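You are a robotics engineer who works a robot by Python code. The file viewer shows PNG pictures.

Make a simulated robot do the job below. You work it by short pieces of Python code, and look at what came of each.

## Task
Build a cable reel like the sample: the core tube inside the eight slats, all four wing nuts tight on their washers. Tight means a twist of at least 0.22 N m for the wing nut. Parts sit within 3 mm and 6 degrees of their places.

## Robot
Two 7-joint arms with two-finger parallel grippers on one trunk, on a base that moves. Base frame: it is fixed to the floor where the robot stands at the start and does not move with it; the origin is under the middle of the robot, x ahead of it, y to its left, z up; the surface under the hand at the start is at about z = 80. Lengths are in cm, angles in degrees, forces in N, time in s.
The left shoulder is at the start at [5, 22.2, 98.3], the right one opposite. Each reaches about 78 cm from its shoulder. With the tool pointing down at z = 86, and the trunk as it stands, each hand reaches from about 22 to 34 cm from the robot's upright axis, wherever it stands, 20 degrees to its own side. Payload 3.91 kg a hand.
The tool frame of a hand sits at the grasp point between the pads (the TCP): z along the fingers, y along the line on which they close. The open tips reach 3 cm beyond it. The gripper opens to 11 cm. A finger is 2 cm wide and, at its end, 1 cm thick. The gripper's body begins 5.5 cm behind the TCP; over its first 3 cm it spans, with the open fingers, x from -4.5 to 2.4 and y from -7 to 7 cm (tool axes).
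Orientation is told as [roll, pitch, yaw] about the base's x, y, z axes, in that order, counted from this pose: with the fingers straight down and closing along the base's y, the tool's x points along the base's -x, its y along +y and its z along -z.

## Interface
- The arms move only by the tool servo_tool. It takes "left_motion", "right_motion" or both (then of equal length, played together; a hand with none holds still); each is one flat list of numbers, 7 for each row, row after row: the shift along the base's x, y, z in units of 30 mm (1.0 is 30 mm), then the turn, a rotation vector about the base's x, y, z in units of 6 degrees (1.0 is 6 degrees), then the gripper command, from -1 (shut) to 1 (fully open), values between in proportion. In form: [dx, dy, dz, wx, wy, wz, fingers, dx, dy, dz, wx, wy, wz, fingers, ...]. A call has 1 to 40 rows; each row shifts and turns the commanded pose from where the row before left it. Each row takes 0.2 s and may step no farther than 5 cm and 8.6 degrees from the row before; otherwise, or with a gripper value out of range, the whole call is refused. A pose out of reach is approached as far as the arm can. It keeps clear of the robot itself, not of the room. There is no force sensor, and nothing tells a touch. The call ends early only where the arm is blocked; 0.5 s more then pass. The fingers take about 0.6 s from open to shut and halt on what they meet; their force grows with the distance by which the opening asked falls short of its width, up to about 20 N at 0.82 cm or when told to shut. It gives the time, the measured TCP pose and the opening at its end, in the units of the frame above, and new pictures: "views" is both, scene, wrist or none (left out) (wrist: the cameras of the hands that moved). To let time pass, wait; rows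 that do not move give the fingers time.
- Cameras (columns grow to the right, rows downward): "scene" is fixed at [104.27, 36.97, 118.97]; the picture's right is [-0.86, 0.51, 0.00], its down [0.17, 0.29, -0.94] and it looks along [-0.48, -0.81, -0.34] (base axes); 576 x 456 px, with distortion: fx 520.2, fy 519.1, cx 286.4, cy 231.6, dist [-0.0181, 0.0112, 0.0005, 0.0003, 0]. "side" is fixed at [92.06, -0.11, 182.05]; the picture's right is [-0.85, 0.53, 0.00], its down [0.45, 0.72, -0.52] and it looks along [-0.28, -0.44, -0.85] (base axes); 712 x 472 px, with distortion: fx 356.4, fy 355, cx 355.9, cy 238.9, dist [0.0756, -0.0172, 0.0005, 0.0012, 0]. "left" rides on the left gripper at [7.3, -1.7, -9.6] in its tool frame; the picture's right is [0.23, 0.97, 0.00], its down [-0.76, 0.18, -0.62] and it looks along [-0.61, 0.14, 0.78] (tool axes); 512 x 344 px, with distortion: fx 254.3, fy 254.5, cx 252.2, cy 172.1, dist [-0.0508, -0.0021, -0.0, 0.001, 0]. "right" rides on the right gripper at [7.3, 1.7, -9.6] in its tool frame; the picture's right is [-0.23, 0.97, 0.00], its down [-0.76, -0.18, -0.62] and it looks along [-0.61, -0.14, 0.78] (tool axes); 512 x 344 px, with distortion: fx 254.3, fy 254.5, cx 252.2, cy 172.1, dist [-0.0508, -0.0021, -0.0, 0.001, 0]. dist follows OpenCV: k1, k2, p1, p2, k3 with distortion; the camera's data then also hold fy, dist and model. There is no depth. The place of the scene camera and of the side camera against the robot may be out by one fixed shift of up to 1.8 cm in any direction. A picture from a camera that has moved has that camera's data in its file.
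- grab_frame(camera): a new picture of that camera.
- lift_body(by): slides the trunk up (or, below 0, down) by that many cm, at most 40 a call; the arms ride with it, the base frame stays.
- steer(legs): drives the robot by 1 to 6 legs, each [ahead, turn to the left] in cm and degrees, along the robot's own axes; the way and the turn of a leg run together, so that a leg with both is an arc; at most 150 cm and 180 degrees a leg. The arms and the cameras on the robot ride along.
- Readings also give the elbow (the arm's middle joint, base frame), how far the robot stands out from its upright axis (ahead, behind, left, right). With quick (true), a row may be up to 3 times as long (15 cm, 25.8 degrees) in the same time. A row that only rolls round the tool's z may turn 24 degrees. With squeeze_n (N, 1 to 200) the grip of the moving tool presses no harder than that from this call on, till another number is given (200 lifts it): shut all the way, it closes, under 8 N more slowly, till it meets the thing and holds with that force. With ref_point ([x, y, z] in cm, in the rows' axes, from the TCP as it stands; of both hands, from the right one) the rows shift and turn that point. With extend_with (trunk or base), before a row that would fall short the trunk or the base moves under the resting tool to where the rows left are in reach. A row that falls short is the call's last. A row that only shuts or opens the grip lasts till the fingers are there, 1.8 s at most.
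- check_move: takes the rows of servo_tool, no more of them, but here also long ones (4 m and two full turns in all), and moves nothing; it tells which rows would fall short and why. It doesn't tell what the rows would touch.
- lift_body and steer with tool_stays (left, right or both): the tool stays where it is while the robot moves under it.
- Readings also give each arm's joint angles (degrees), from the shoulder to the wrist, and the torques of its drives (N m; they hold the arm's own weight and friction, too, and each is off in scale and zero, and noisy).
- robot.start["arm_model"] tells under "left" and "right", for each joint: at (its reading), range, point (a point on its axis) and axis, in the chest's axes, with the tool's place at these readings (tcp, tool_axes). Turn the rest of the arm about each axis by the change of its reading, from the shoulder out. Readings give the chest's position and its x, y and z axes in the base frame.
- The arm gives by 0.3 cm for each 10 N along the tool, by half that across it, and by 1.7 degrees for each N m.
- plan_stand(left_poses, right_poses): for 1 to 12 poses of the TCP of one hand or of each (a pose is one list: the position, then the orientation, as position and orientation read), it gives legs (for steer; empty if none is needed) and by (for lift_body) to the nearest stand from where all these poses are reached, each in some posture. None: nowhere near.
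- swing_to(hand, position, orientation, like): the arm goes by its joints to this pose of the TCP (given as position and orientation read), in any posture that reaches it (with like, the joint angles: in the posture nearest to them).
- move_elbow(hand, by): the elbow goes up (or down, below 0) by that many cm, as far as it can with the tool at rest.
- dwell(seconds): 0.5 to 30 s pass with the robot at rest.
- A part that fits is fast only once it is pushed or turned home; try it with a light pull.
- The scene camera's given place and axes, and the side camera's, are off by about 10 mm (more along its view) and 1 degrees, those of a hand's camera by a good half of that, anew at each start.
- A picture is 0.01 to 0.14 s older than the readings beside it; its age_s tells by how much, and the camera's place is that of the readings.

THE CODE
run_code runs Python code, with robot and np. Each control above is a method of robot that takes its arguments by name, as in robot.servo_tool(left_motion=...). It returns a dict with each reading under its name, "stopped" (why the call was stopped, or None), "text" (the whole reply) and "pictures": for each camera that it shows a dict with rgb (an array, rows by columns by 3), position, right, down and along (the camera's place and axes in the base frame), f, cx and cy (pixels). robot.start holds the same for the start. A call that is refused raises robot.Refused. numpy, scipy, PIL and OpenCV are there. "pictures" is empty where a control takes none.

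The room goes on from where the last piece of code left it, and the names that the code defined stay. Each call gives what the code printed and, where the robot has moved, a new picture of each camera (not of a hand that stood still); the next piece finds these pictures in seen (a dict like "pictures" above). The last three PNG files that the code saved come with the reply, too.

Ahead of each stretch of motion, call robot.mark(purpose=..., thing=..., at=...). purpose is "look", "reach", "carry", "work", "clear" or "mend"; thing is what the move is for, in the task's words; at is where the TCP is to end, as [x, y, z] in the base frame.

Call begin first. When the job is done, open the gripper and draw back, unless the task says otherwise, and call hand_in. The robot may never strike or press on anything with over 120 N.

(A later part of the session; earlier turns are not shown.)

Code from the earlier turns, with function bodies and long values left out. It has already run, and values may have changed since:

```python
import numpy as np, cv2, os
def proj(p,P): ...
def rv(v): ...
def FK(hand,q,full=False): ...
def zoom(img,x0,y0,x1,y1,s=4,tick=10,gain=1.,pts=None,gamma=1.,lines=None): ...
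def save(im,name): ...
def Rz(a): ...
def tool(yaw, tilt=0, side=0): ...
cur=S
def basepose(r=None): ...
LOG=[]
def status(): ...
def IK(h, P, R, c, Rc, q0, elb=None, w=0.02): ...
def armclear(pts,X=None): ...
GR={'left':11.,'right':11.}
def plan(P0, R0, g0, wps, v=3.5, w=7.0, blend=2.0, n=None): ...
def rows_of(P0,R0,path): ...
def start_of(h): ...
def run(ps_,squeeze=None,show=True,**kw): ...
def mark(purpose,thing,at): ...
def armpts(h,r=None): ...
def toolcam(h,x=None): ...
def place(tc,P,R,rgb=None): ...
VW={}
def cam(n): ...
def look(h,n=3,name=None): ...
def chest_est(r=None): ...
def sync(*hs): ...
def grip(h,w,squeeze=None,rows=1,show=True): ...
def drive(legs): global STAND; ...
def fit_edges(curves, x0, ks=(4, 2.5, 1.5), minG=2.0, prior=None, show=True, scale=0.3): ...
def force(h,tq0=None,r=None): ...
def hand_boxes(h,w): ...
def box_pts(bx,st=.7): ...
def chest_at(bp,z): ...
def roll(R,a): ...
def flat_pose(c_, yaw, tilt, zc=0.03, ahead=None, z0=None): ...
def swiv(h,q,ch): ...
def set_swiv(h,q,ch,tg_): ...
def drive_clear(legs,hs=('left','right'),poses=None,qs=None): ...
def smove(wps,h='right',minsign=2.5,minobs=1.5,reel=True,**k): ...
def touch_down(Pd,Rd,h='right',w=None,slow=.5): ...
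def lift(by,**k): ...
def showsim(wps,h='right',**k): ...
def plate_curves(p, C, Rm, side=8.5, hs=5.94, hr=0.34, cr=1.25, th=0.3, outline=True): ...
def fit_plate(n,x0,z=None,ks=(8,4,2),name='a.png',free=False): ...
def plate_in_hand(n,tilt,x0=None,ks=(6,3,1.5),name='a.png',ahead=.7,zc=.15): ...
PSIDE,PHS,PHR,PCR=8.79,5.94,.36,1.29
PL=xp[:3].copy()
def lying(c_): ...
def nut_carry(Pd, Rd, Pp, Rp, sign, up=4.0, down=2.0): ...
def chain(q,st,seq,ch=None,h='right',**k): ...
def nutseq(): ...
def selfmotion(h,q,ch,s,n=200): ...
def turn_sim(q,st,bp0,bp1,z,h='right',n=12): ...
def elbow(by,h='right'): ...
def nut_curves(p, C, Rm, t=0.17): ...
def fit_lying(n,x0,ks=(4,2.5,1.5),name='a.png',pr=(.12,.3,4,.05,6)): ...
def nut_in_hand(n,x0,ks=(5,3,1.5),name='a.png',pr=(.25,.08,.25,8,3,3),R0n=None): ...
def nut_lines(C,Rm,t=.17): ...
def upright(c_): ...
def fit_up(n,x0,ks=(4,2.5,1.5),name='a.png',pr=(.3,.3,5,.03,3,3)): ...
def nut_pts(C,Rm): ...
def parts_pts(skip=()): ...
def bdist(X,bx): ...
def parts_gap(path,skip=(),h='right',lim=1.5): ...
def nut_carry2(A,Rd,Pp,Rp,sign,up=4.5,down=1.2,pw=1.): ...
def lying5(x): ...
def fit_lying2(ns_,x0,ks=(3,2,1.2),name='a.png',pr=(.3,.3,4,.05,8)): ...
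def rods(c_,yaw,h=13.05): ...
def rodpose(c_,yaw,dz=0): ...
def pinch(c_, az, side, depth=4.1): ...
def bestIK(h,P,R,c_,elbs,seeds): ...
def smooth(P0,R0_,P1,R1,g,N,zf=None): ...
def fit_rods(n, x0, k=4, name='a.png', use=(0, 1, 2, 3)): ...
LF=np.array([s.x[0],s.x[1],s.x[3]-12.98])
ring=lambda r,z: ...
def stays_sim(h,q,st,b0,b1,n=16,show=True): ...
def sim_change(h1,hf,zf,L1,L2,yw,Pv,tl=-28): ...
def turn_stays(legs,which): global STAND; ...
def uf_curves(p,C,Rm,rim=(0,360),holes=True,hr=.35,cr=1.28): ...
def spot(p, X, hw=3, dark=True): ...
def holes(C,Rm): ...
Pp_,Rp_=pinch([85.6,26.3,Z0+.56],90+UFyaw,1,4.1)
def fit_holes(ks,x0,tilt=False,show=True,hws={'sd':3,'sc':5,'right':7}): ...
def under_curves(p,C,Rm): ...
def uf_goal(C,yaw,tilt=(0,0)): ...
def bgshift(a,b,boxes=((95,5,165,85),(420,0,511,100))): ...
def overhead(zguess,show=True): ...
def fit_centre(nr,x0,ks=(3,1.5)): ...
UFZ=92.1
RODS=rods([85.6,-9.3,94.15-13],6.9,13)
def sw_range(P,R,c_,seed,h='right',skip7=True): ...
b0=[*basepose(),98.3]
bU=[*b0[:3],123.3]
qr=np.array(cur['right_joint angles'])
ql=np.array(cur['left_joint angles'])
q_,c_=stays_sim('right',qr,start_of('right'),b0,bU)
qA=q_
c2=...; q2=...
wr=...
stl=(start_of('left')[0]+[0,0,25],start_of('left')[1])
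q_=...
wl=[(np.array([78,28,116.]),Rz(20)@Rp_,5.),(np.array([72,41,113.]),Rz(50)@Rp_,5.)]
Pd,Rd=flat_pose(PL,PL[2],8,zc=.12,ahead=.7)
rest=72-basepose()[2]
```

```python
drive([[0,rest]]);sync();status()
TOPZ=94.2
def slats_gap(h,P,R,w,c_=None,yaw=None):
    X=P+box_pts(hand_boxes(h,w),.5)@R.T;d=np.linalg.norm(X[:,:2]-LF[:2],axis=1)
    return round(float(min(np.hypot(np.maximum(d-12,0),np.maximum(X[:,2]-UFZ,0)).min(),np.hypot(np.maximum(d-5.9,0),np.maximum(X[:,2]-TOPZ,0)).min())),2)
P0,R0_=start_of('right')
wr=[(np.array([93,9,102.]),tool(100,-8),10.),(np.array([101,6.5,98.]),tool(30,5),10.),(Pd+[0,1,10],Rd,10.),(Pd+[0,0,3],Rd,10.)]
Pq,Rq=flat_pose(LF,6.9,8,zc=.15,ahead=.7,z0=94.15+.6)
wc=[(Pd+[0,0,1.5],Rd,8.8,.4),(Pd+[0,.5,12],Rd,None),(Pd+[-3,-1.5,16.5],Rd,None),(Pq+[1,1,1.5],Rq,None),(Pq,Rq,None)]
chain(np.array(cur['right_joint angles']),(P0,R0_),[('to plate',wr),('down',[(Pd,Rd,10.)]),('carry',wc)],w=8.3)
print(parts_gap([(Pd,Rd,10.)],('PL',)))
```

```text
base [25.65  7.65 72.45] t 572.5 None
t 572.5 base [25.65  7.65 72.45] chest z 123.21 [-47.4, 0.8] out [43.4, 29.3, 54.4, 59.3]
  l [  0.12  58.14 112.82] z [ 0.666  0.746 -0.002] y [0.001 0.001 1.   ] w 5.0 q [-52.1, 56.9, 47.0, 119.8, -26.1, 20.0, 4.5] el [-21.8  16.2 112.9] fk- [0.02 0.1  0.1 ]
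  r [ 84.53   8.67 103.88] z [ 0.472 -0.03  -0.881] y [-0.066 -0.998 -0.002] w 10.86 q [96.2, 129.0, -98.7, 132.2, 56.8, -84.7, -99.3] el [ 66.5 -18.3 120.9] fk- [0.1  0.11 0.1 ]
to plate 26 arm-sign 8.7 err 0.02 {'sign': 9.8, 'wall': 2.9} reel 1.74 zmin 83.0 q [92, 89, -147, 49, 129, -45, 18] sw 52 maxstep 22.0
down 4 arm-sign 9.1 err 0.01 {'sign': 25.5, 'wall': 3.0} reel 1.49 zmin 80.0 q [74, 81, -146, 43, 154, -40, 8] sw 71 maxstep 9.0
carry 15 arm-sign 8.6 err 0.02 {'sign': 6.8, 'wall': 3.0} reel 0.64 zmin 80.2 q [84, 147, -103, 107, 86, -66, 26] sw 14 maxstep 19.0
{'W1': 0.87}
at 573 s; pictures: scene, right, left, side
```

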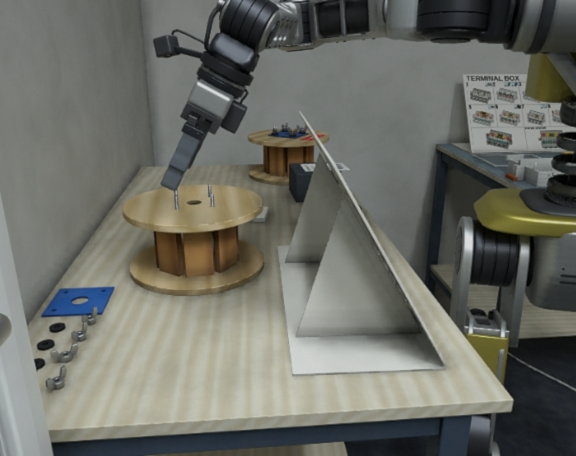

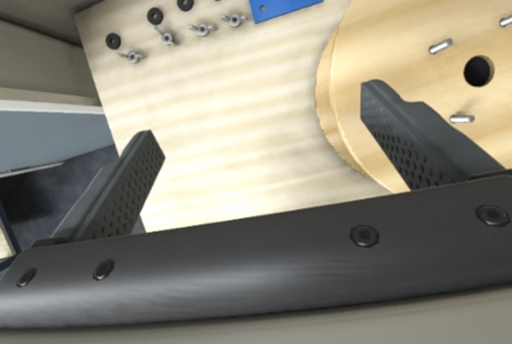

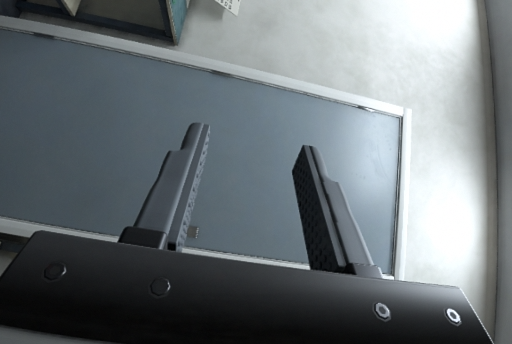

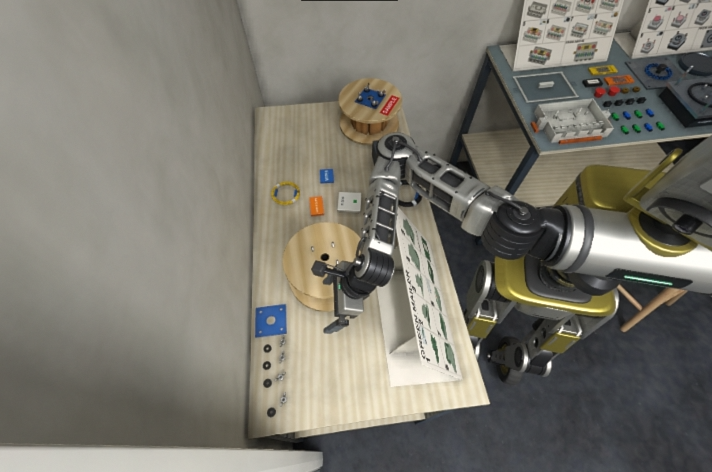

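```python
import inspect
print(sorted(VW.keys())[-30:],len(VW))
status()
```

```text
['sc200', 'sc204', 'sc209', 'sc212', 'sc216', 'sc219', 'sc236', 'sc39', 'sd', 'sd104', 'sd108', 'sd119', 'sd124', 'sd13', 'sd133', 'sd144', 'sd176', 'sd178', 'sd181', 'sd184', 'sd195', 'sd199', 'sd20', 'sd203', 'sd206', 'sd208', 'sd211', 'sd215', 'sd218', 'sd38'] 235
t 572.5 base [25.65  7.65 72.45] chest z 123.21 [-47.4, 0.8] out [43.4, 29.3, 54.4, 59.3]
  l [  0.12  58.14 112.82] z [ 0.666  0.746 -0.002] y [0.001 0.001 1.   ] w 5.0 q [-52.1, 56.9, 47.0, 119.8, -26.1, 20.0, 4.5] el [-21.8  16.2 112.9] fk- [0.02 0.1  0.1 ]
  r [ 84.53   8.67 103.88] z [ 0.472 -0.03  -0.881] y [-0.066 -0.998 -0.002] w 10.86 q [96.2, 129.0, -98.7, 132.2, 56.8, -84.7, -99.3] el [ 66.5 -18.3 120.9] fk- [0.1  0.11 0.1 ]
at 573 s; pictures: none, as the robot has not moved
```

```python
n1=look('side');n2=look('scene');n3=look('right');print(n1,n2,n3)
save(zoom(VW[n1]['rgb'],200,100,520,400,3.2,20),'a.png');save(zoom(VW[n2]['rgb'],0,0,576,456,1.8,50),'b.png');save(zoom(VW[n3]['rgb'],0,0,512,344,2,50),'c.png')
print(Pd,Rd);print(wr);print(wc);print(Pq,Rq);print(PL,PSIDE,PHS,PHR,PCR)
```

```text
sd237 sc238 R239
[103.06933524   3.10612309  83.12357331] [[-0.99026466 -0.00262459  0.13917262]
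 [-0.00259905  0.99999656  0.00036527]
 [-0.1391731   0.         -0.99026807]]
[(array([ 93.,   9., 102.]), array([[ 0.17195825, -0.98480775,  0.02416716],
       [-0.97522367, -0.17364818, -0.13705875],
       [ 0.1391731 ,  0.        , -0.99026807]]), 10.0), (array([101. ,   6.5,  98. ]), array([[-0.86272992, -0.5       ,  0.07547909],
       [-0.49809735,  0.8660254 ,  0.04357787],
       [-0.08715574,  0.        , -0.9961947 ]]), 10.0), (array([103.06933524,   4.10612309,  93.12357331]), array([[-0.99026466, -0.00262459,  0.13917262],
       [-0.00259905,  0.99999656,  0.00036527],
       [-0.1391731 ,  0.        , -0.99026807]]), 10.0), (array([103.06933524,   3.10612309,  86.12357331]), array([[-0.99026466, -0.00262459,  0.13917262],
       [-0.00259905,  0.99999656,  0.00036527],
       [-0.1391731 ,  0.        , -0.99026807]]), 10.0)]
[(array([103.06933524,   3.10612309,  84.62357331]), array([[-0.99026466, -0.00262459,  0.13917262],
       [-0.00259905,  0.99999656,  0.00036527],
       [-0.1391731 ,  0.        , -0.99026807]]), 8.8, 0.4), (array([103.06933524,   3.60612309,  95.12357331]), array([[-0.99026466, -0.00262459,  0.13917262],
       [-0.00259905,  0.99999656,  0.00036527],
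       [-0.1391731 ,  0.        , -0.99026807]]), None), (array([100.06933524,   1.60612309,  99.62357331]), array([[-0.99026466, -0.00262459,  0.13917262],
       [-0.00259905,  0.99999656,  0.00036527],
       [-0.1391731 ,  0.        , -0.99026807]]), None), (array([86.44231767, -8.31908166, 99.30357331]), array([[-0.9830959 , -0.12013684,  0.13816512],
       [-0.11896768,  0.99275734,  0.01671982],
       [-0.1391731 ,  0.        , -0.99026807]]), None), (array([85.44231767, -9.31908166, 97.80357331]), array([[-0.9830959 , -0.12013684,  0.13816512],
       [-0.11896768,  0.99275734,  0.01671982],
       [-0.1391731 ,  0.        , -0.99026807]]), None)]
[85.44231767 -9.31908166 97.80357331] [[-0.9830959  -0.12013684  0.13816512]
 [-0.11896768  0.99275734  0.01671982]
 [-0.1391731   0.         -0.99026807]]
[103.2281674    3.10653997   0.15037827] 8.79 5.94 0.36 1.29
at 573 s; pictures: a.png, b.png, c.png
```

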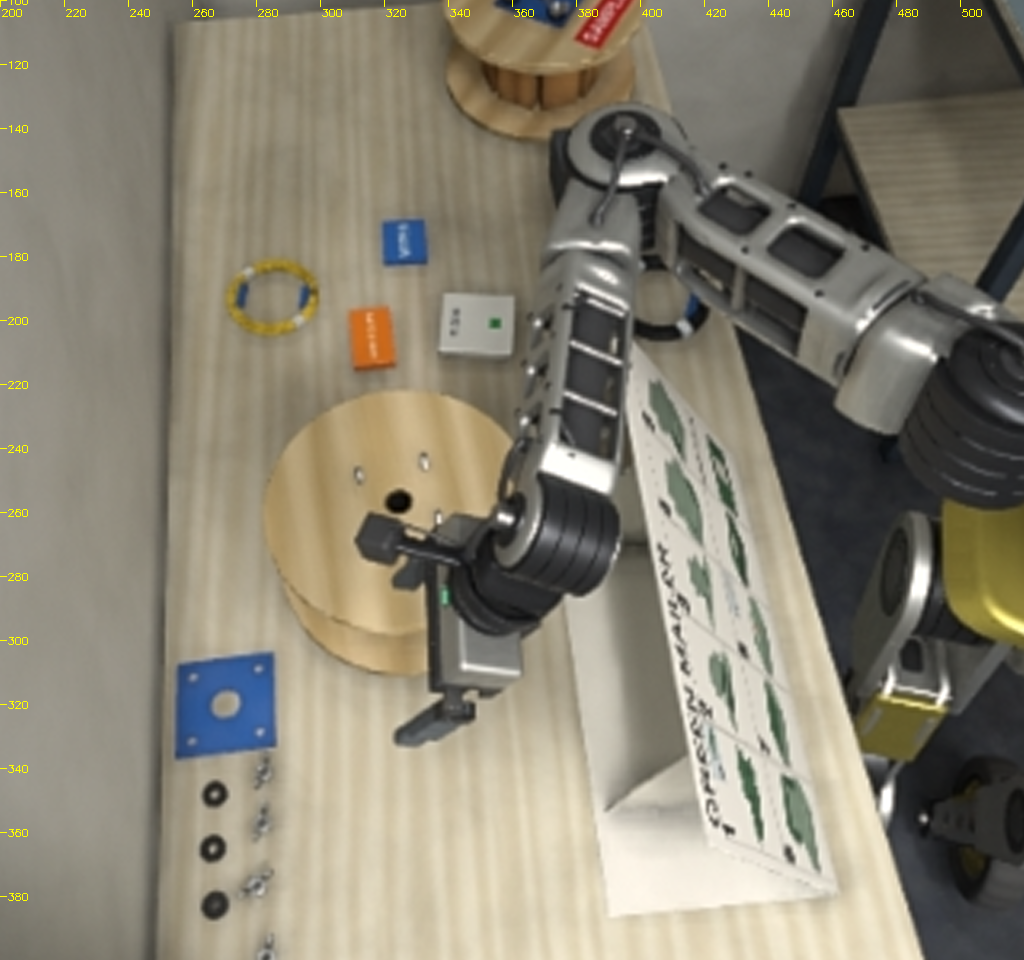

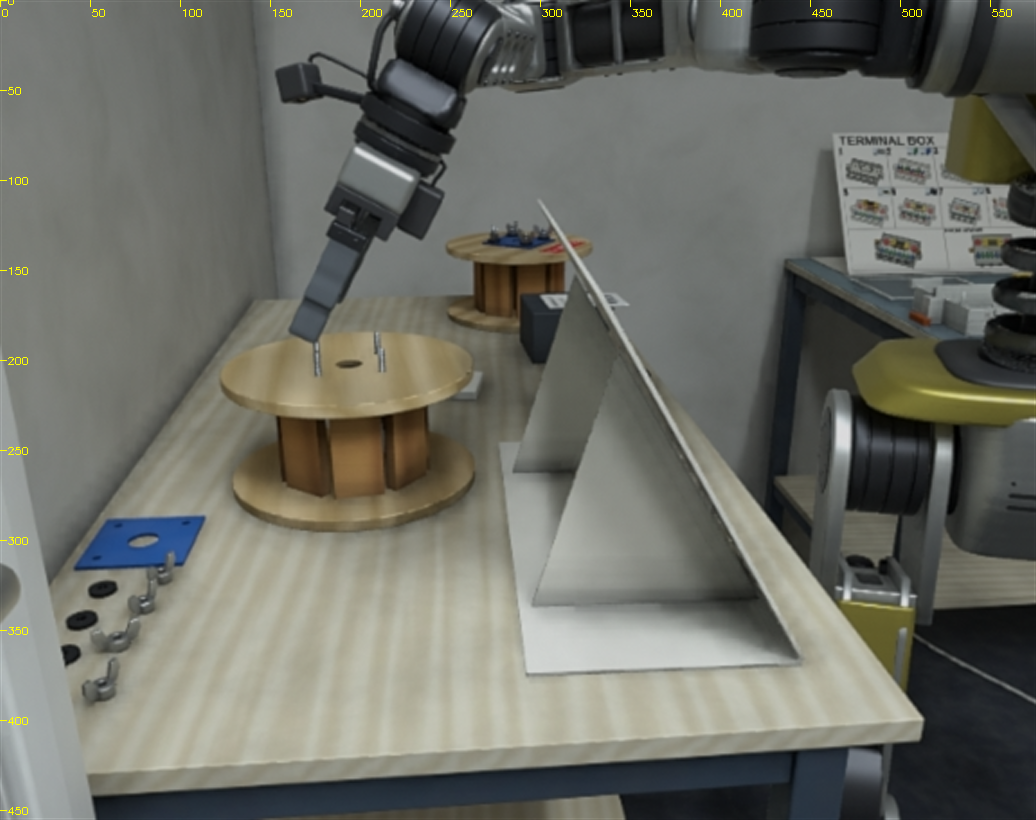

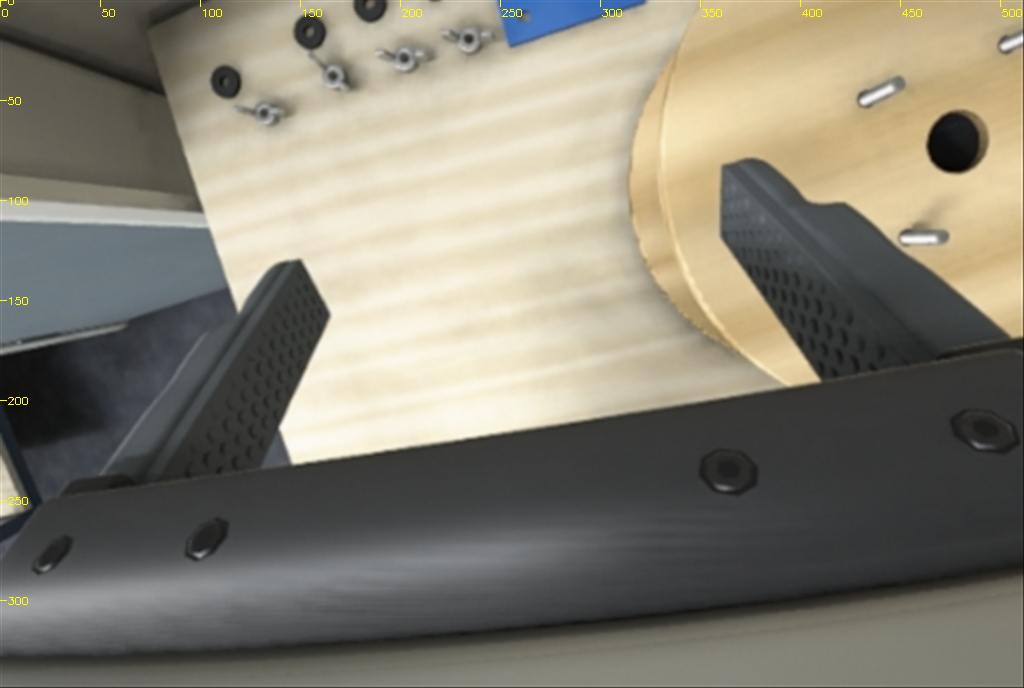

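```python
q,st=chain(cur['right_joint angles'],start_of('right'),[('reach',wr)],w=8)
showsim(wr,w=8)
path=plan(*start_of('right'),GR['right'],wr,w=8)
r=robot.check_move(right_motion=rows_of(*start_of('right'),path[:40]));print(r['text'][:600])
print(parts_gap(path+[(Pd,Rd,10.)],skip=('PL',)))
```

```text
reach 27 arm-sign 8.7 err 0.02 {'sign': 9.8, 'wall': 2.9} reel 1.74 zmin 83.0 q [92, 89, -147, 49, 129, -45, 18] sw 52 maxstep 22.0
[ 84.8   8.7 103.9] [ 97 128 -99 131  57 -85 -98] 0.01 -2
[ 85.4   8.7 103.7] [ 97 126 -99 129  58 -87 -93] 0.0 -2
[ 86.3   8.8 103.5] [ 99 124 -99 125  60 -90 -87] 0.0 -3
[ 87.1   8.8 103.3] [ 100  122 -100  121   62  -92  -82] 0.0 -4
[ 87.9   8.8 103.2] [ 101  120 -100  117   64  -93  -76] 0.0 -4
[ 88.8   8.9 103. ] [ 102  118 -101  113   67  -95  -71] 0.0 -4
[ 89.6   8.9 102.8] [ 103  116 -102  109   69  -96  -66] 0.0 -5
[ 90.5   8.9 102.6] [ 104  114 -102  104   71  -96  -61] 0.0 -5
[ 91.3   8.9 102.4] [ 105  112 -103   99   73  -97  -56] 0.0 -5
[ 92.1   9.  102.2] [ 106  111 -104   95   76  -97  -52] 0.0 -5
[ 93.    8.9 101.9] [ 107  109 -105   90   78  -96  -47] 0.0 -5
[ 93.9   8.7 101.6] [ 108  109 -106   87   79  -95  -42] 0.0 -5
[ 94.7   8.5 101.1] [ 108  109 -107   84   80  -94  -36] 0.0 -4
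[ 95.6   8.2 100.7] [ 109  108 -108   81   81  -92  -31] 0.0 -4
[ 96.5   7.9 100.3] [ 110  108 -109   79   81  -90  -25] 0.0 -4
[97.4  7.6 99.8] [ 110  108 -110   76   82  -88  -20] 0.0 -3
[98.3  7.4 99.4] [ 111  107 -111   74   83  -86  -14] 0.0 -3
[99.1  7.1 98.9] [ 112  107 -112   71   84  -84   -8] 0.0 -2
[100.    6.8  98.5] [ 112  106 -114   69   85  -82   -3] 0.0 -1
[100.8   6.5  97.9] [ 113  106 -116   66   85  -79    3] 0.0 0
[101.5   5.9  96.9] [ 113  106 -118   65   86  -76   10] 0.01 2
[102.    5.3  95.6] [ 113  105 -121   63   87  -73   17] 0.01 5
[102.6   4.7  94.3] [ 113  104 -125   61   88  -70   24] 0.02 8
[102.9   4.1  92.4] [ 114  103 -131   58   91  -65   28] 0.02 13
[103.1   3.6  89.5] [ 116  100 -143   54   99  -58   28] 0.0 23
[103.1   3.2  87. ] [  98   92 -146   51  121  -47   22] 0.01 45
[103.1   3.1  86.1] [  92   89 -147   49  129  -45   18] 0.0 52
every row is in reach
{'W1': 0.87}
at 573 s; pictures: scene, side
```

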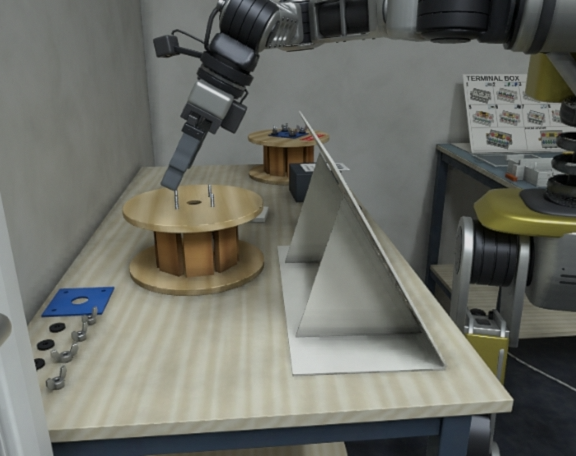

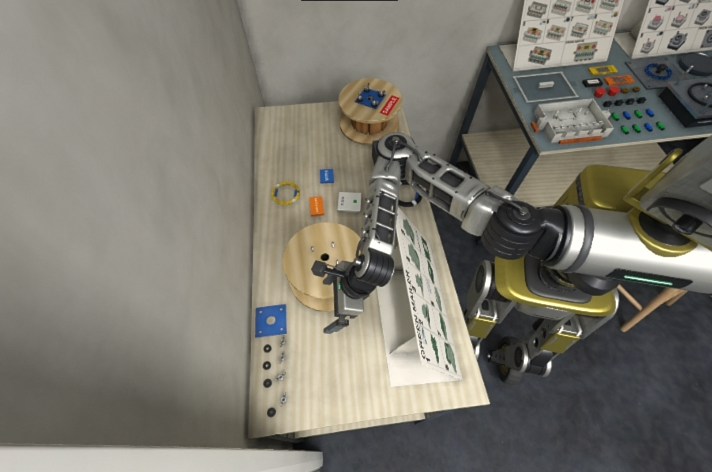

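```python
def fam(P,R,c_,seed,h='right',step=5):
    q,e,pt=IK(h,P,R,*c_,np.array(seed,float),elb=[0,-1,.5])
    if e>.1: print('  x',round(e,1));return
    Q=selfmotion(h,q,c_,-1,120)[::-1]+[q]+selfmotion(h,q,c_,1,120)
    for q in Q[::step]+[Q[-1]]:
        pt=FK(h,q,True)[2]@c_[1].T+c_[0];print('   sw',swiv(h,q,c_),q.round().astype(int).tolist(),'sign',armclear(pt))
print(armpts('right').round(1))
seed=[105,105,-115,60,85,-70,20]
for hd,z in((72.45,123.2),(72.45,117),(80,117),(64,117)):
    c_=chest_at([25.65,7.65,hd],z);print('=====',hd,z)
    print(' plate pick');fam(Pd,Rd,c_,seed,step=10)
    print(' rods');fam(Pq,Rq,c_,seed,step=10)
```

```text
[[ 42.5   7.5 123.1]
 [ 48.6   5.6 123.1]
 [ 53.5  -1.9 122.5]
 [ 66.6 -18.2 121. ]
 [ 70.8  -9.7 120.8]
 [ 75.7   9.3 120.7]
 [ 78.2   9.1 115.8]]
===== 72.45 123.2
 plate pick
   sw -131 [35, 44, 94, 41, -36, -76, -17] sign -2.2
   sw -115 [27, 44, 84, 41, -21, -79, -12] sign -3.3
   sw -99 [20, 45, 74, 41, -7, -80, -6] sign -3.8
   sw -82 [12, 47, 64, 41, 7, -80, 0] sign -3.9
   sw -66 [5, 50, 54, 41, 21, -79, 5] sign -3.5
   sw -50 [-2, 53, 44, 41, 36, -76, 11] sign -2.4
   sw -33 [-8, 58, 33, 41, 50, -72, 15] sign -1.0
   sw -17 [-13, 63, 23, 41, 64, -67, 18] sign 0.8
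   sw -1 [-17, 68, 11, 41, 78, -62, 20] sign 2.7
   sw 14 [-18, 73, -1, 41, 92, -57, 21] sign 4.5
   sw 26 [-16, 77, -16, 41, 104, -53, 20] sign 5.8
   sw 36 [-9, 80, -31, 41, 114, -49, 19] sign 6.7
   sw 43 [0, 82, -47, 41, 121, -47, 17] sign 7.3
   sw 48 [11, 83, -62, 41, 127, -46, 16] sign 7.6
   sw 52 [23, 83, -78, 41, 132, -45, 15] sign 7.9
   sw 56 [34, 84, -93, 41, 136, -44, 13] sign 8.2
   sw 60 [46, 83, -109, 41, 141, -43, 12] sign 8.4
   sw 65 [57, 83, -124, 41, 147, -42, 10] sign 8.6
   sw 70 [68, 81, -139, 41, 154, -41, 7] sign 8.8
   sw 74 [72, 80, -147, 41, 158, -40, 5] sign 8.9
 rods
   sw 13 [85, 147, -103, 106, 86, -67, 26] sign 9.2
   sw 27 [72, 144, -105, 106, 94, -55, 26] sign 11.4
   sw 41 [59, 141, -105, 106, 104, -44, 24] sign 12.0
   sw 53 [47, 139, -105, 106, 115, -34, 18] sign 12.0
   sw 63 [36, 137, -104, 106, 128, -27, 10] sign 12.0
   sw 71 [28, 135, -103, 106, 142, -23, 0] sign 12.0
   sw 77 [21, 134, -102, 106, 156, -20, -12] sign 12.0
   sw 80 [18, 134, -102, 106, 164, -20, -18] sign 12.0
===== 72.45 117
 plate pick
   sw 20 [123, 101, -147, 53, 97, -60, 26] sign 2.2
   sw 30 [107, 98, -141, 53, 106, -55, 25] sign 3.4
   sw 36 [92, 96, -131, 53, 112, -52, 24] sign 4.1
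   sw 40 [76, 95, -119, 53, 117, -51, 23] sign 4.5
   sw 43 [61, 94, -107, 53, 120, -50, 22] sign 4.8
   sw 46 [46, 94, -94, 53, 123, -49, 21] sign 5.0
   sw 48 [31, 94, -81, 53, 126, -48, 20] sign 5.2
   sw 51 [16, 95, -69, 53, 129, -47, 19] sign 5.4
   sw 54 [0, 95, -56, 53, 133, -45, 18] sign 5.7
   sw 59 [-15, 97, -45, 53, 138, -44, 16] sign 6.0
   sw 66 [-30, 99, -37, 53, 147, -42, 12] sign 6.3
   sw 76 [-43, 102, -33, 53, 160, -40, 7] sign 6.7
   sw 78 [-45, 103, -32, 53, 163, -40, 5] sign 6.7
 rods
   sw 45 [48, 147, -96, 108, 117, -46, 16] sign 12.0
   sw 57 [37, 146, -97, 108, 129, -38, 9] sign 12.0
   sw 67 [28, 145, -98, 108, 143, -33, -1] sign 12.0
   sw 75 [20, 144, -98, 108, 157, -29, -12] sign 12.0
   sw 78 [17, 144, -98, 108, 163, -28, -17] sign 12.0
===== 80 117
 plate pick
   sw -66 [169, 130, -106, 52, 22, -90, 4] sign -5.4
   sw -51 [159, 128, -112, 52, 36, -87, 10] sign -4.9
   sw -34 [148, 125, -118, 52, 50, -82, 15] sign -5.0
   sw -18 [137, 121, -123, 52, 64, -76, 19] sign -3.4
   sw -2 [126, 117, -128, 52, 78, -69, 22] sign -1.2
   sw 13 [114, 113, -131, 52, 91, -62, 22] sign 1.1
   sw 27 [101, 109, -131, 52, 104, -56, 21] sign 3.0
   sw 40 [87, 105, -130, 52, 117, -51, 19] sign 4.4
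   sw 50 [73, 103, -125, 52, 128, -47, 16] sign 5.3
   sw 58 [58, 101, -118, 52, 138, -45, 12] sign 5.8
   sw 65 [42, 100, -109, 52, 147, -43, 9] sign 6.2
   sw 71 [27, 99, -99, 52, 155, -41, 5] sign 6.4
   sw 77 [12, 99, -89, 52, 163, -41, 2] sign 6.6
   sw 77 [10, 99, -88, 52, 163, -40, 1] sign 6.6
 rods
   sw 76 [27, 147, -111, 105, 161, -31, -20] sign 12.0
   sw 77 [26, 147, -111, 105, 163, -31, -21] sign 12.0
===== 64 117
 plate pick
   sw -114 [39, 38, 67, 50, -22, -90, -9] sign -4.9
   sw -98 [31, 41, 57, 50, -8, -91, -3] sign -5.2
   sw -83 [25, 45, 48, 50, 6, -91, 4] sign -5.0
   sw -67 [18, 49, 38, 50, 21, -90, 10] sign -5.0
   sw -52 [12, 55, 29, 50, 35, -87, 16] sign -5.4
   sw -36 [7, 61, 19, 50, 48, -82, 21] sign -5.2
   sw -20 [4, 67, 8, 50, 62, -77, 25] sign -3.4
   sw -6 [3, 73, -5, 50, 74, -71, 28] sign -1.4
   sw 6 [8, 78, -20, 50, 84, -66, 29] sign 0.3
   sw 14 [16, 81, -36, 50, 92, -62, 29] sign 1.3
   sw 20 [27, 83, -52, 50, 97, -60, 29] sign 2.0
   sw 24 [39, 83, -67, 50, 100, -58, 28] sign 2.5
   sw 27 [52, 84, -83, 50, 104, -57, 28] sign 2.9
   sw 30 [64, 84, -98, 50, 107, -56, 27] sign 3.3
   sw 34 [76, 83, -113, 50, 110, -54, 27] sign 3.6
   sw 38 [88, 83, -129, 50, 114, -53, 26] sign 4.1
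   sw 43 [99, 81, -144, 50, 120, -51, 25] sign 4.5
   sw 44 [100, 81, -146, 50, 121, -50, 25] sign 4.6
 rods
   sw -41 [135, 139, -97, 110, 60, -115, 21] sign -4.9
   sw -28 [121, 138, -95, 110, 69, -105, 25] sign -1.9
   sw -14 [106, 137, -93, 110, 77, -95, 29] sign 1.6
   sw -1 [92, 137, -91, 110, 85, -84, 30] sign 4.9
   sw 12 [77, 137, -89, 110, 92, -73, 31] sign 7.8
   sw 25 [62, 137, -87, 110, 100, -62, 29] sign 10.2
   sw 38 [48, 138, -85, 110, 109, -51, 26] sign 11.7
   sw 50 [35, 139, -83, 110, 120, -42, 20] sign 12.0
   sw 61 [24, 140, -82, 110, 132, -35, 12] sign 12.0
   sw 70 [15, 141, -82, 110, 146, -30, 2] sign 12.0
   sw 77 [7, 142, -81, 110, 160, -27, -9] sign 12.0
   sw 79 [6, 142, -81, 110, 163, -27, -12] sign 12.0
at 573 s; pictures: none, as the robot has not moved
```

```python
ch=chest_est()
for sw in (30,45,55):
    q0=set_swiv('right',cur['right_joint angles'],ch,sw);print('== sw',sw,q0.round(),'elbow',(FK('right',q0,True)[2]@ch[1].T+ch[0])[3].round(1))
    q,st=chain(q0,start_of('right'),[('reach',wr),('down',[(Pd,Rd,10.)]),('carry',wc)],w=8)
```

```text
== sw 30 [ 51. 130. -77. 132.  64. -59. -84.] elbow [ 67.4 -14.6 134.6]
reach 27 arm-sign 9.2 err 0.01 {'sign': 9.8, 'wall': 2.9} reel 1.74 zmin 83.0 q [46, 90, -99, 49, 128, -45, 19] sw 51 maxstep 7.0
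down 4 arm-sign 8.5 err 0.02 {'sign': 25.5, 'wall': 3.0} reel 1.49 zmin 80.0 q [42, 84, -102, 43, 137, -42, 14] sw 57 maxstep 3.0
carry 15 arm-sign 8.6 err 0.02 {'sign': 6.8, 'wall': 3.0} reel 0.64 zmin 80.2 q [57, 141, -105, 107, 105, -42, 24] sw 43 maxstep 8.0
== sw 45 [ 32. 134. -69. 132.  65. -47. -77.] elbow [ 67.3 -10.5 140. ]
reach 27 arm-sign 9.2 err 0.01 {'sign': 9.8, 'wall': 2.9} reel 1.74 zmin 83.0 q [23, 90, -76, 49, 128, -45, 19] sw 51 maxstep 7.0
down 4 arm-sign 8.1 err 0.01 {'sign': 25.5, 'wall': 3.0} reel 1.49 zmin 80.0 q [22, 84, -77, 43, 130, -44, 16] sw 51 maxstep 2.0
carry 15 arm-sign 8.2 err 0.02 {'sign': 6.8, 'wall': 3.0} reel 0.64 zmin 80.2 q [38, 137, -104, 107, 124, -28, 13] sw 62 maxstep 8.0
== sw 55 [ 20. 138. -66. 132.  65. -38. -71.] elbow [ 67.1  -7.1 142.9]
reach 27 arm-sign 9.2 err 0.02 {'sign': 9.8, 'wall': 2.9} reel 1.74 zmin 83.0 q [7, 90, -60, 49, 127, -45, 19] sw 50 maxstep 7.0
down 4 arm-sign 7.8 err 0.01 {'sign': 25.5, 'wall': 3.0} reel 1.49 zmin 80.0 q [8, 83, -59, 43, 125, -45, 18] sw 47 maxstep 2.0
carry 15 arm-sign 7.9 err 0.02 {'sign': 6.8, 'wall': 3.0} reel 0.64 zmin 80.2 q [29, 136, -103, 107, 139, -23, 2] sw 70 maxstep 8.0
at 573 s; pictures: none, as the robot has not moved
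```

```python
mark('reach','plate',Pd)
elbow(15)
smove(wr,w=8,minobs=1.2)
n=look('right');x=fit_plate(n,PL,z=80.28);print(n,x[:3],PL)
```

```text
elbow [ 67.1 -13.4 136.3] [44.9, 131.1, -74.3, 132.1, 64.7, -55.4, -82.1] sw 34 None t 574.3
 guard 27 rows; arm-sign 9.3 err 0.01 {'sign': 9.9, 'wall': 2.9, 'reel': 1.74} zmin 83.0 q [39, 90, -93, 49, 128, -45, 19] sw 51 q6min 45.0
  r at [103.03   3.26  85.93] err [-0.03  0.16 -0.19] [-0.1 -0.1  0. ] w 10.04 q [35.5, 89.4, -88.9, 48.9, 127.7, -44.7, 19.2] el [ 77.4  -2.1 121.3]
  t 580.1 rows 27 chest z 123.19
  fit [103.15    3.053   0.16    8.797   5.941   0.362   1.29 ] n 103 med px 0.09
R240 [103.14988654   3.05345894   0.1595478 ] [103.2281674    3.10653997   0.15037827]
at 580 s; pictures: scene, right, side, a.png
```

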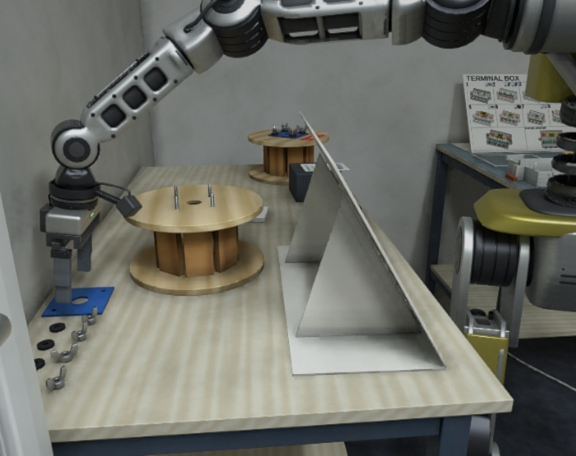

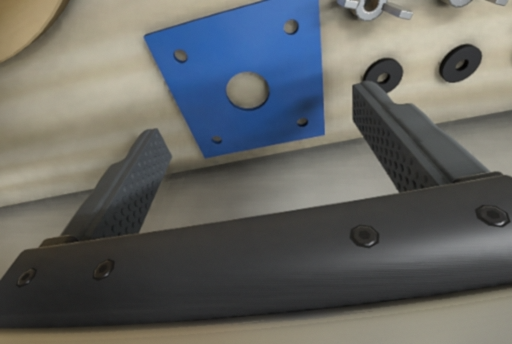

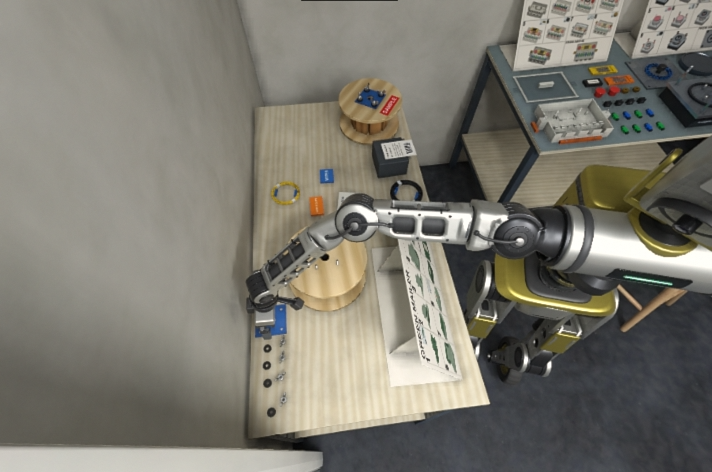

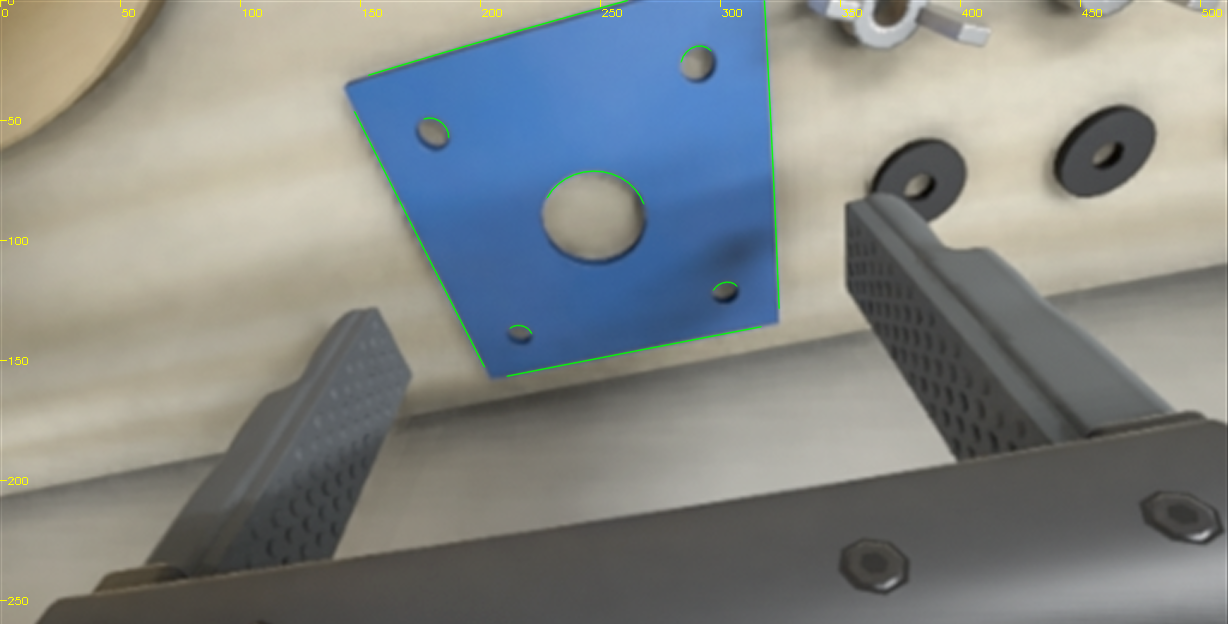

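```python
p=cam(n)
xz=fit_edges(lambda x:plate_curves(p,x[:3],Rz(x[3]),PSIDE,PHS,PHR,PCR),[103.15,3.05,80.28,.16],(3,1.5))
# earlier plate picks for reference
for k,v in VW.items():
    if v['cam']=='right' and np.linalg.norm(v['P'][:2]-PL[:2])<3: print(k,v['P'].round(2),v['R'][:,2].round(2),v['w'])
print([ (l['clock'],l['right_width']) for l in LOG if abs(l.get('right_width',0)-8.78)<.1][:20])
```

```text
fit [103.142   3.055  80.294   0.165] n 96 med px 0.1
R130 [103.16   2.93  84.75] [ 0.14  0.   -0.99] 8.78
R131 [103.22   3.14  83.23] [ 0.13  0.   -0.99] 9.98
R240 [103.03   3.26  85.93] [ 0.14 -0.   -0.99] 10.04
[(394.4, 8.78), (395.6, 8.78), (398.3, 8.78), (399.8, 8.78)]
at 580 s; pictures: none, as the robot has not moved
```

```python
PL=np.array([103.14,3.055,.16]);Pd,Rd=flat_pose(PL,PL[2],8,zc=.17,ahead=.7,z0=80.0);print(Pd)
e=touch_down(Pd,Rd,w=9.8)
n=look('right');x=fit_plate(n,PL,z=80.29)
```

```text
[102.98116792   3.05455646  83.07357331]
 guard 5 rows; arm-sign 8.4 err 0.01 {'sign': 25.5, 'wall': 3.0, 'reel': 1.29} zmin 80.1 q [33, 85, -91, 43, 134, -43, 14] sw 55 q6min 43.0
  r at [102.93   3.    83.21] err [-0.08  0.1  -0.05] [-0.2 -0.2  0. ] w 9.85 q [32.4, 84.9, -90.1, 43.7, 133.3, -42.7, 15.4] el [ 77.4  -1.  119.2]
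  t 581.3 rows 5 chest z 123.19
  off [-0.05 -0.06  0.14] F [-1.2  1.1  2. ]
  fit [103.117   3.054   0.16    8.792   5.941   0.358   1.291] n 109 med px 0.09
at 581 s; pictures: scene, right, side, a.png
```

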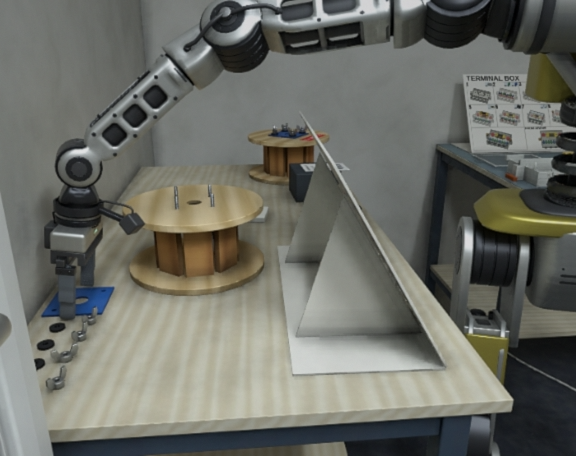

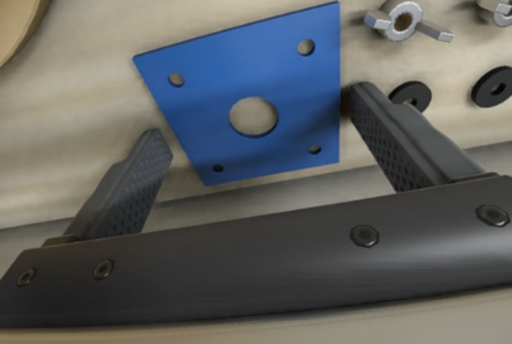

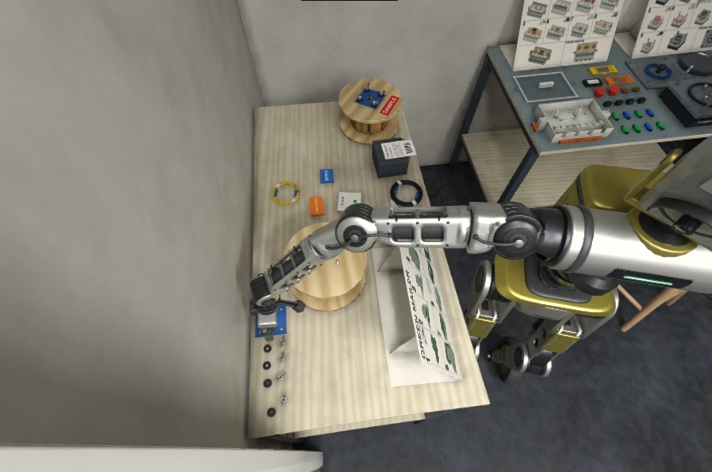

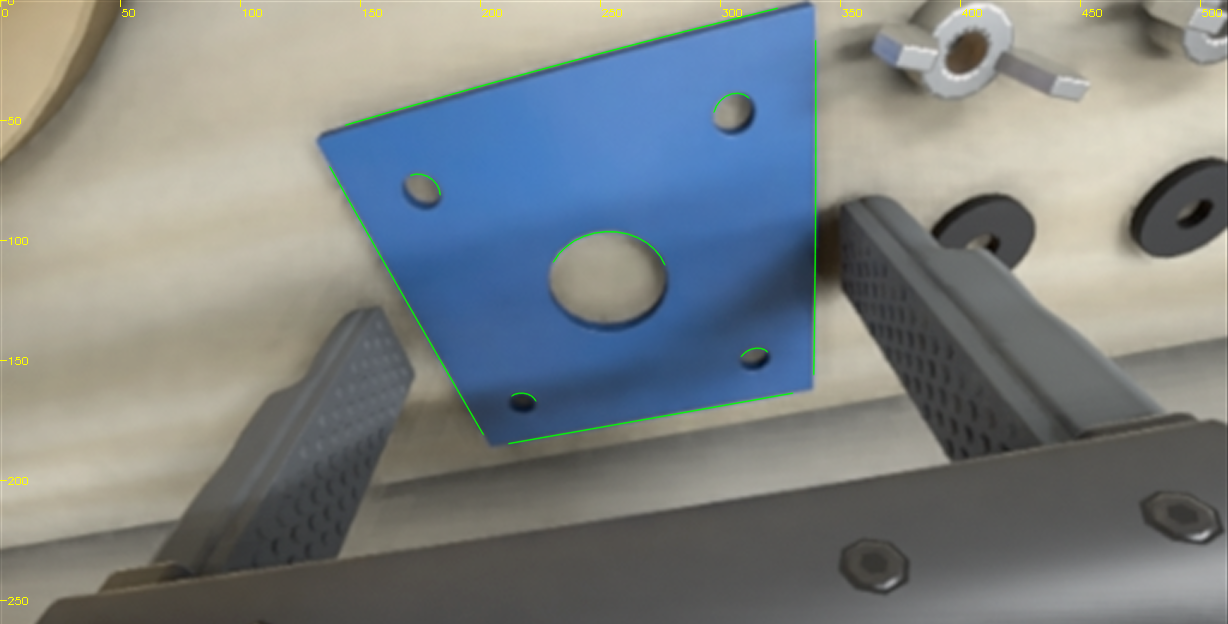

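```python
tq0=np.array(cur['right_joint torques'])
Pc,Rc=start_of('right');run({'right':[(Pc+[0.04,0.03,-.17],Rc,9.3)]});print(force('right',tq0)[0])
grip('right',0)
n=look('right');x=plate_in_hand(n,8);PIH=x
```

```text
r at [102.98   3.02  83.08] err [-0.08  0.09 -0.02] [-0.1 -0.3  0. ] w 9.24 q [32.2, 84.6, -90.1, 43.3, 133.7, -42.5, 15.1] el [ 77.7  -0.8 119.1]
  t 581.9 rows 1 chest z 123.19
[ 1.2 -0.4 -1.2]
  grip right 8.77 t 582.6 err [-0.1   0.11 -0.01]
  fit [ 0.184 -0.022  2.757 -0.253 -0.06  -0.018] n 108 med px 0.1
  nominal [0.23 0.   2.75]
at 583 s; pictures: scene, right, side, a.png
```

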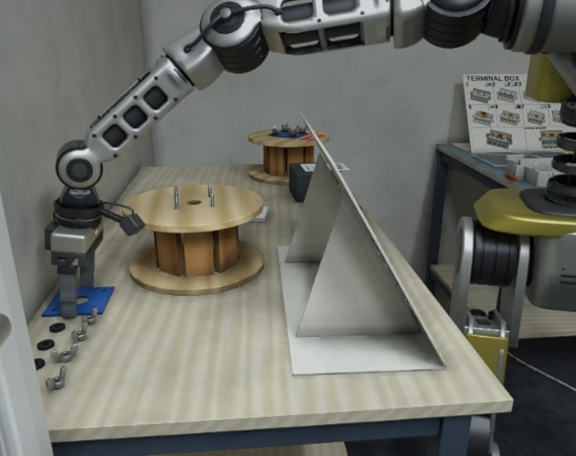

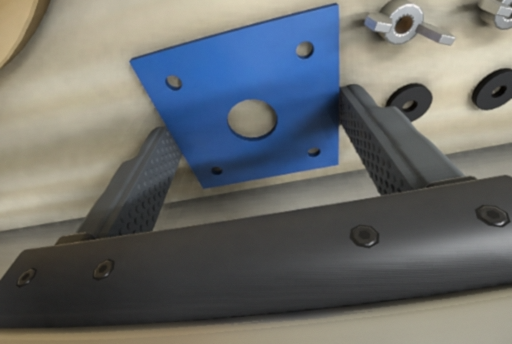

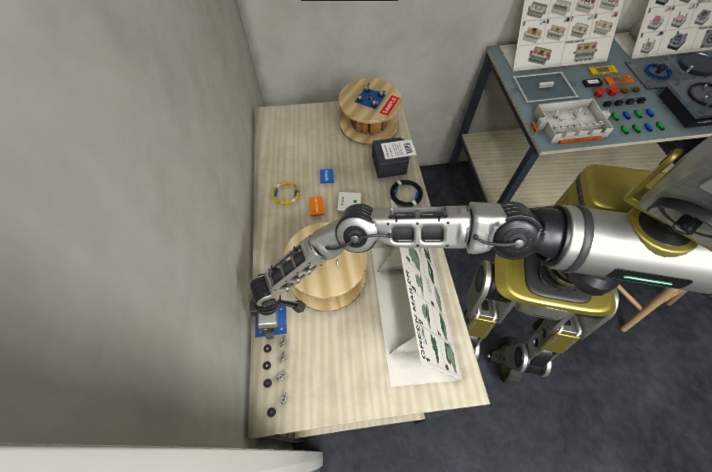

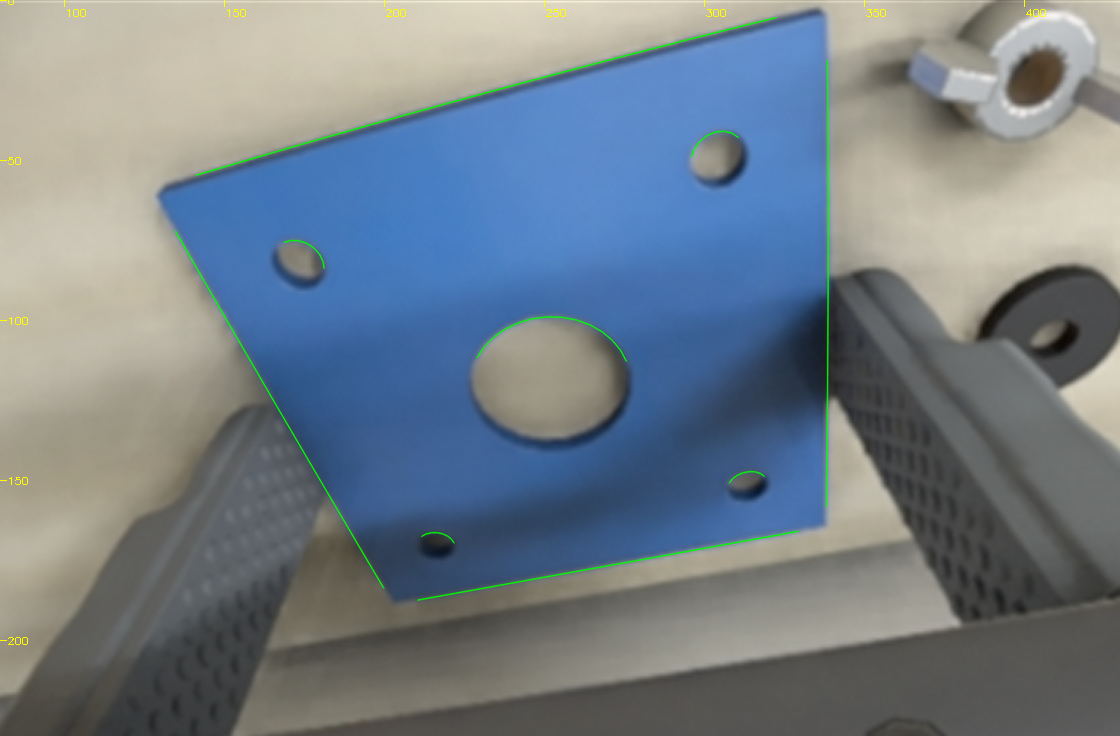

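```python
def plate_tool(x,tilt=8):
    return np.array(x[:3]),tool(0,tilt).T@rv(np.radians(x[3:]))
Ct,Rt=plate_tool(PIH)
def plate_goal(c_,yaw,ztop):
    Rm=Rz(yaw);R=Rm@Rt.T;return np.r_[c_[:2],ztop]-R@Ct,R
print(RODS)
RC=RODS.mean(0);print(RC)
def vis(P,R,X):
    p=place(toolcam('right'),P,R,None);C=P+R@Ct;Rm=R@Rt;out=[]
    for x in X:
        d=x-p['position'];t=((C-p['position'])@Rm[:,2])/(d@Rm[:,2]);l=Rm.T@(p['position']+d*t-C)
        out.append((proj(p,x[None])[0].round().astype(int).tolist(),round(float(np.abs(l[:2]).max()-4.4),1)))
    return out
for off in ([2,0,1],[2.5,0,1],[3,0,1],[2.5,1,1.5],[2,2,2],[2.5,3,1.5],[1.5,4,1.5],[0,5,1.5],[1,7,2]):
    P,R=plate_goal(RC+off,6.9,94.15+.3+off[2]);print(off,vis(P,R,RODS))
```

```text
[[ 88.19155068  -5.99487291  94.15      ]
 [ 82.29487291  -6.70844932  94.15      ]
 [ 83.00844932 -12.60512709  94.15      ]
 [ 88.90512709 -11.89155068  94.15      ]]
[85.6  -9.3  94.15]
[2, 0, 1] [([311, 110], -1.4), ([300, -12], 0.8), ([164, 26], 0.8), ([210, 131], -2.1)]
[2.5, 0, 1] [([311, 102], -1.3), ([300, -26], 1.3), ([160, 14], 1.3), ([208, 125], -2.2)]
[3, 0, 1] [([312, 94], -1.3), ([300, -42], 1.7), ([156, 1], 1.7), ([206, 117], -2.2)]
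[2.5, 1, 1.5] [([292, 99], -2.2), ([273, -25], 1.4), ([141, 15], 1.4), ([193, 122], -1.5)]
[2, 2, 2] [([274, 104], -3.1), ([250, -10], 1.2), ([129, 27], 1.2), ([181, 125], -0.8)]
[2.5, 3, 1.5] [([256, 103], -3.4), ([225, -18], 1.7), ([100, 22], 1.7), ([161, 125], 0.2)]
[1.5, 4, 1.5] [([241, 120], -3.9), ([207, 12], 0.9), ([91, 48], 1.2), ([151, 140], 1.2)]
[0, 5, 1.5] [([229, 141], -2.9), ([194, 49], -0.3), ([89, 79], 2.2), ([146, 159], 2.2)]
[1, 7, 2] [([196, 127], -1.5), ([149, 30], 0.9), ([48, 63], 3.4), ([114, 146], 3.4)]
at 583 s; pictures: none, as the robot has not moved
```

```python
Pf,Rf=plate_goal(RC,6.9,UFZ+.3);mark('carry','plate',Pf)
Pc,Rc=start_of('right');P1,R1=plate_goal(RC+[1.3,3.8,0],6.9,94.45+1.4)
wc=[(Pc+[0,0,1.5],Rc,None,.35),(Pc+[0,0,12.5],Rc,None),(Pc+[-3,-1,16.8],Rc,None),(P1+[2,.8,.6],R1,None),(P1,R1,None,.5)]
PL=None
smove(wc,minobs=1.0,v=3)
n=look('right');x=plate_in_hand(n,8,PIH,name='b.png');PIH=x;Ct,Rt=plate_tool(PIH)
uv=fit_rods(n,[RC[0],RC[1],6.9,94.15]);print(n,uv.round(1))
```

```text
guard 15 rows; arm-sign 8.5 err 0.01 {'sign': 8.1, 'wall': 3.0, 'reel': 1.35} zmin 80.3 q [43, 136, -98, 108, 113, -36, 26] sw 52 q6min 36.0
  r at [86.69 -5.68 98.54] err [-0.01 -0.17 -0.07] [ 0.1 -0.3 -0.3] w 8.76 q [46.2, 136.6, -98.5, 107.9, 110.1, -37.7, 27.6] el [ 64.8 -15.4 136.7]
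  t 586.0 rows 15 chest z 123.23
  fit [ 0.186 -0.024  2.761 -0.107  0.223  0.084] n 108 med px 0.11
  nominal [0.23 0.   2.75]
R243 [[248.1 123.5]
 [214.8  16.3]
 [ 98.1  52.6]
 [157.6 143.7]]
at 586 s; pictures: scene, right, side, b.png, a.png
```

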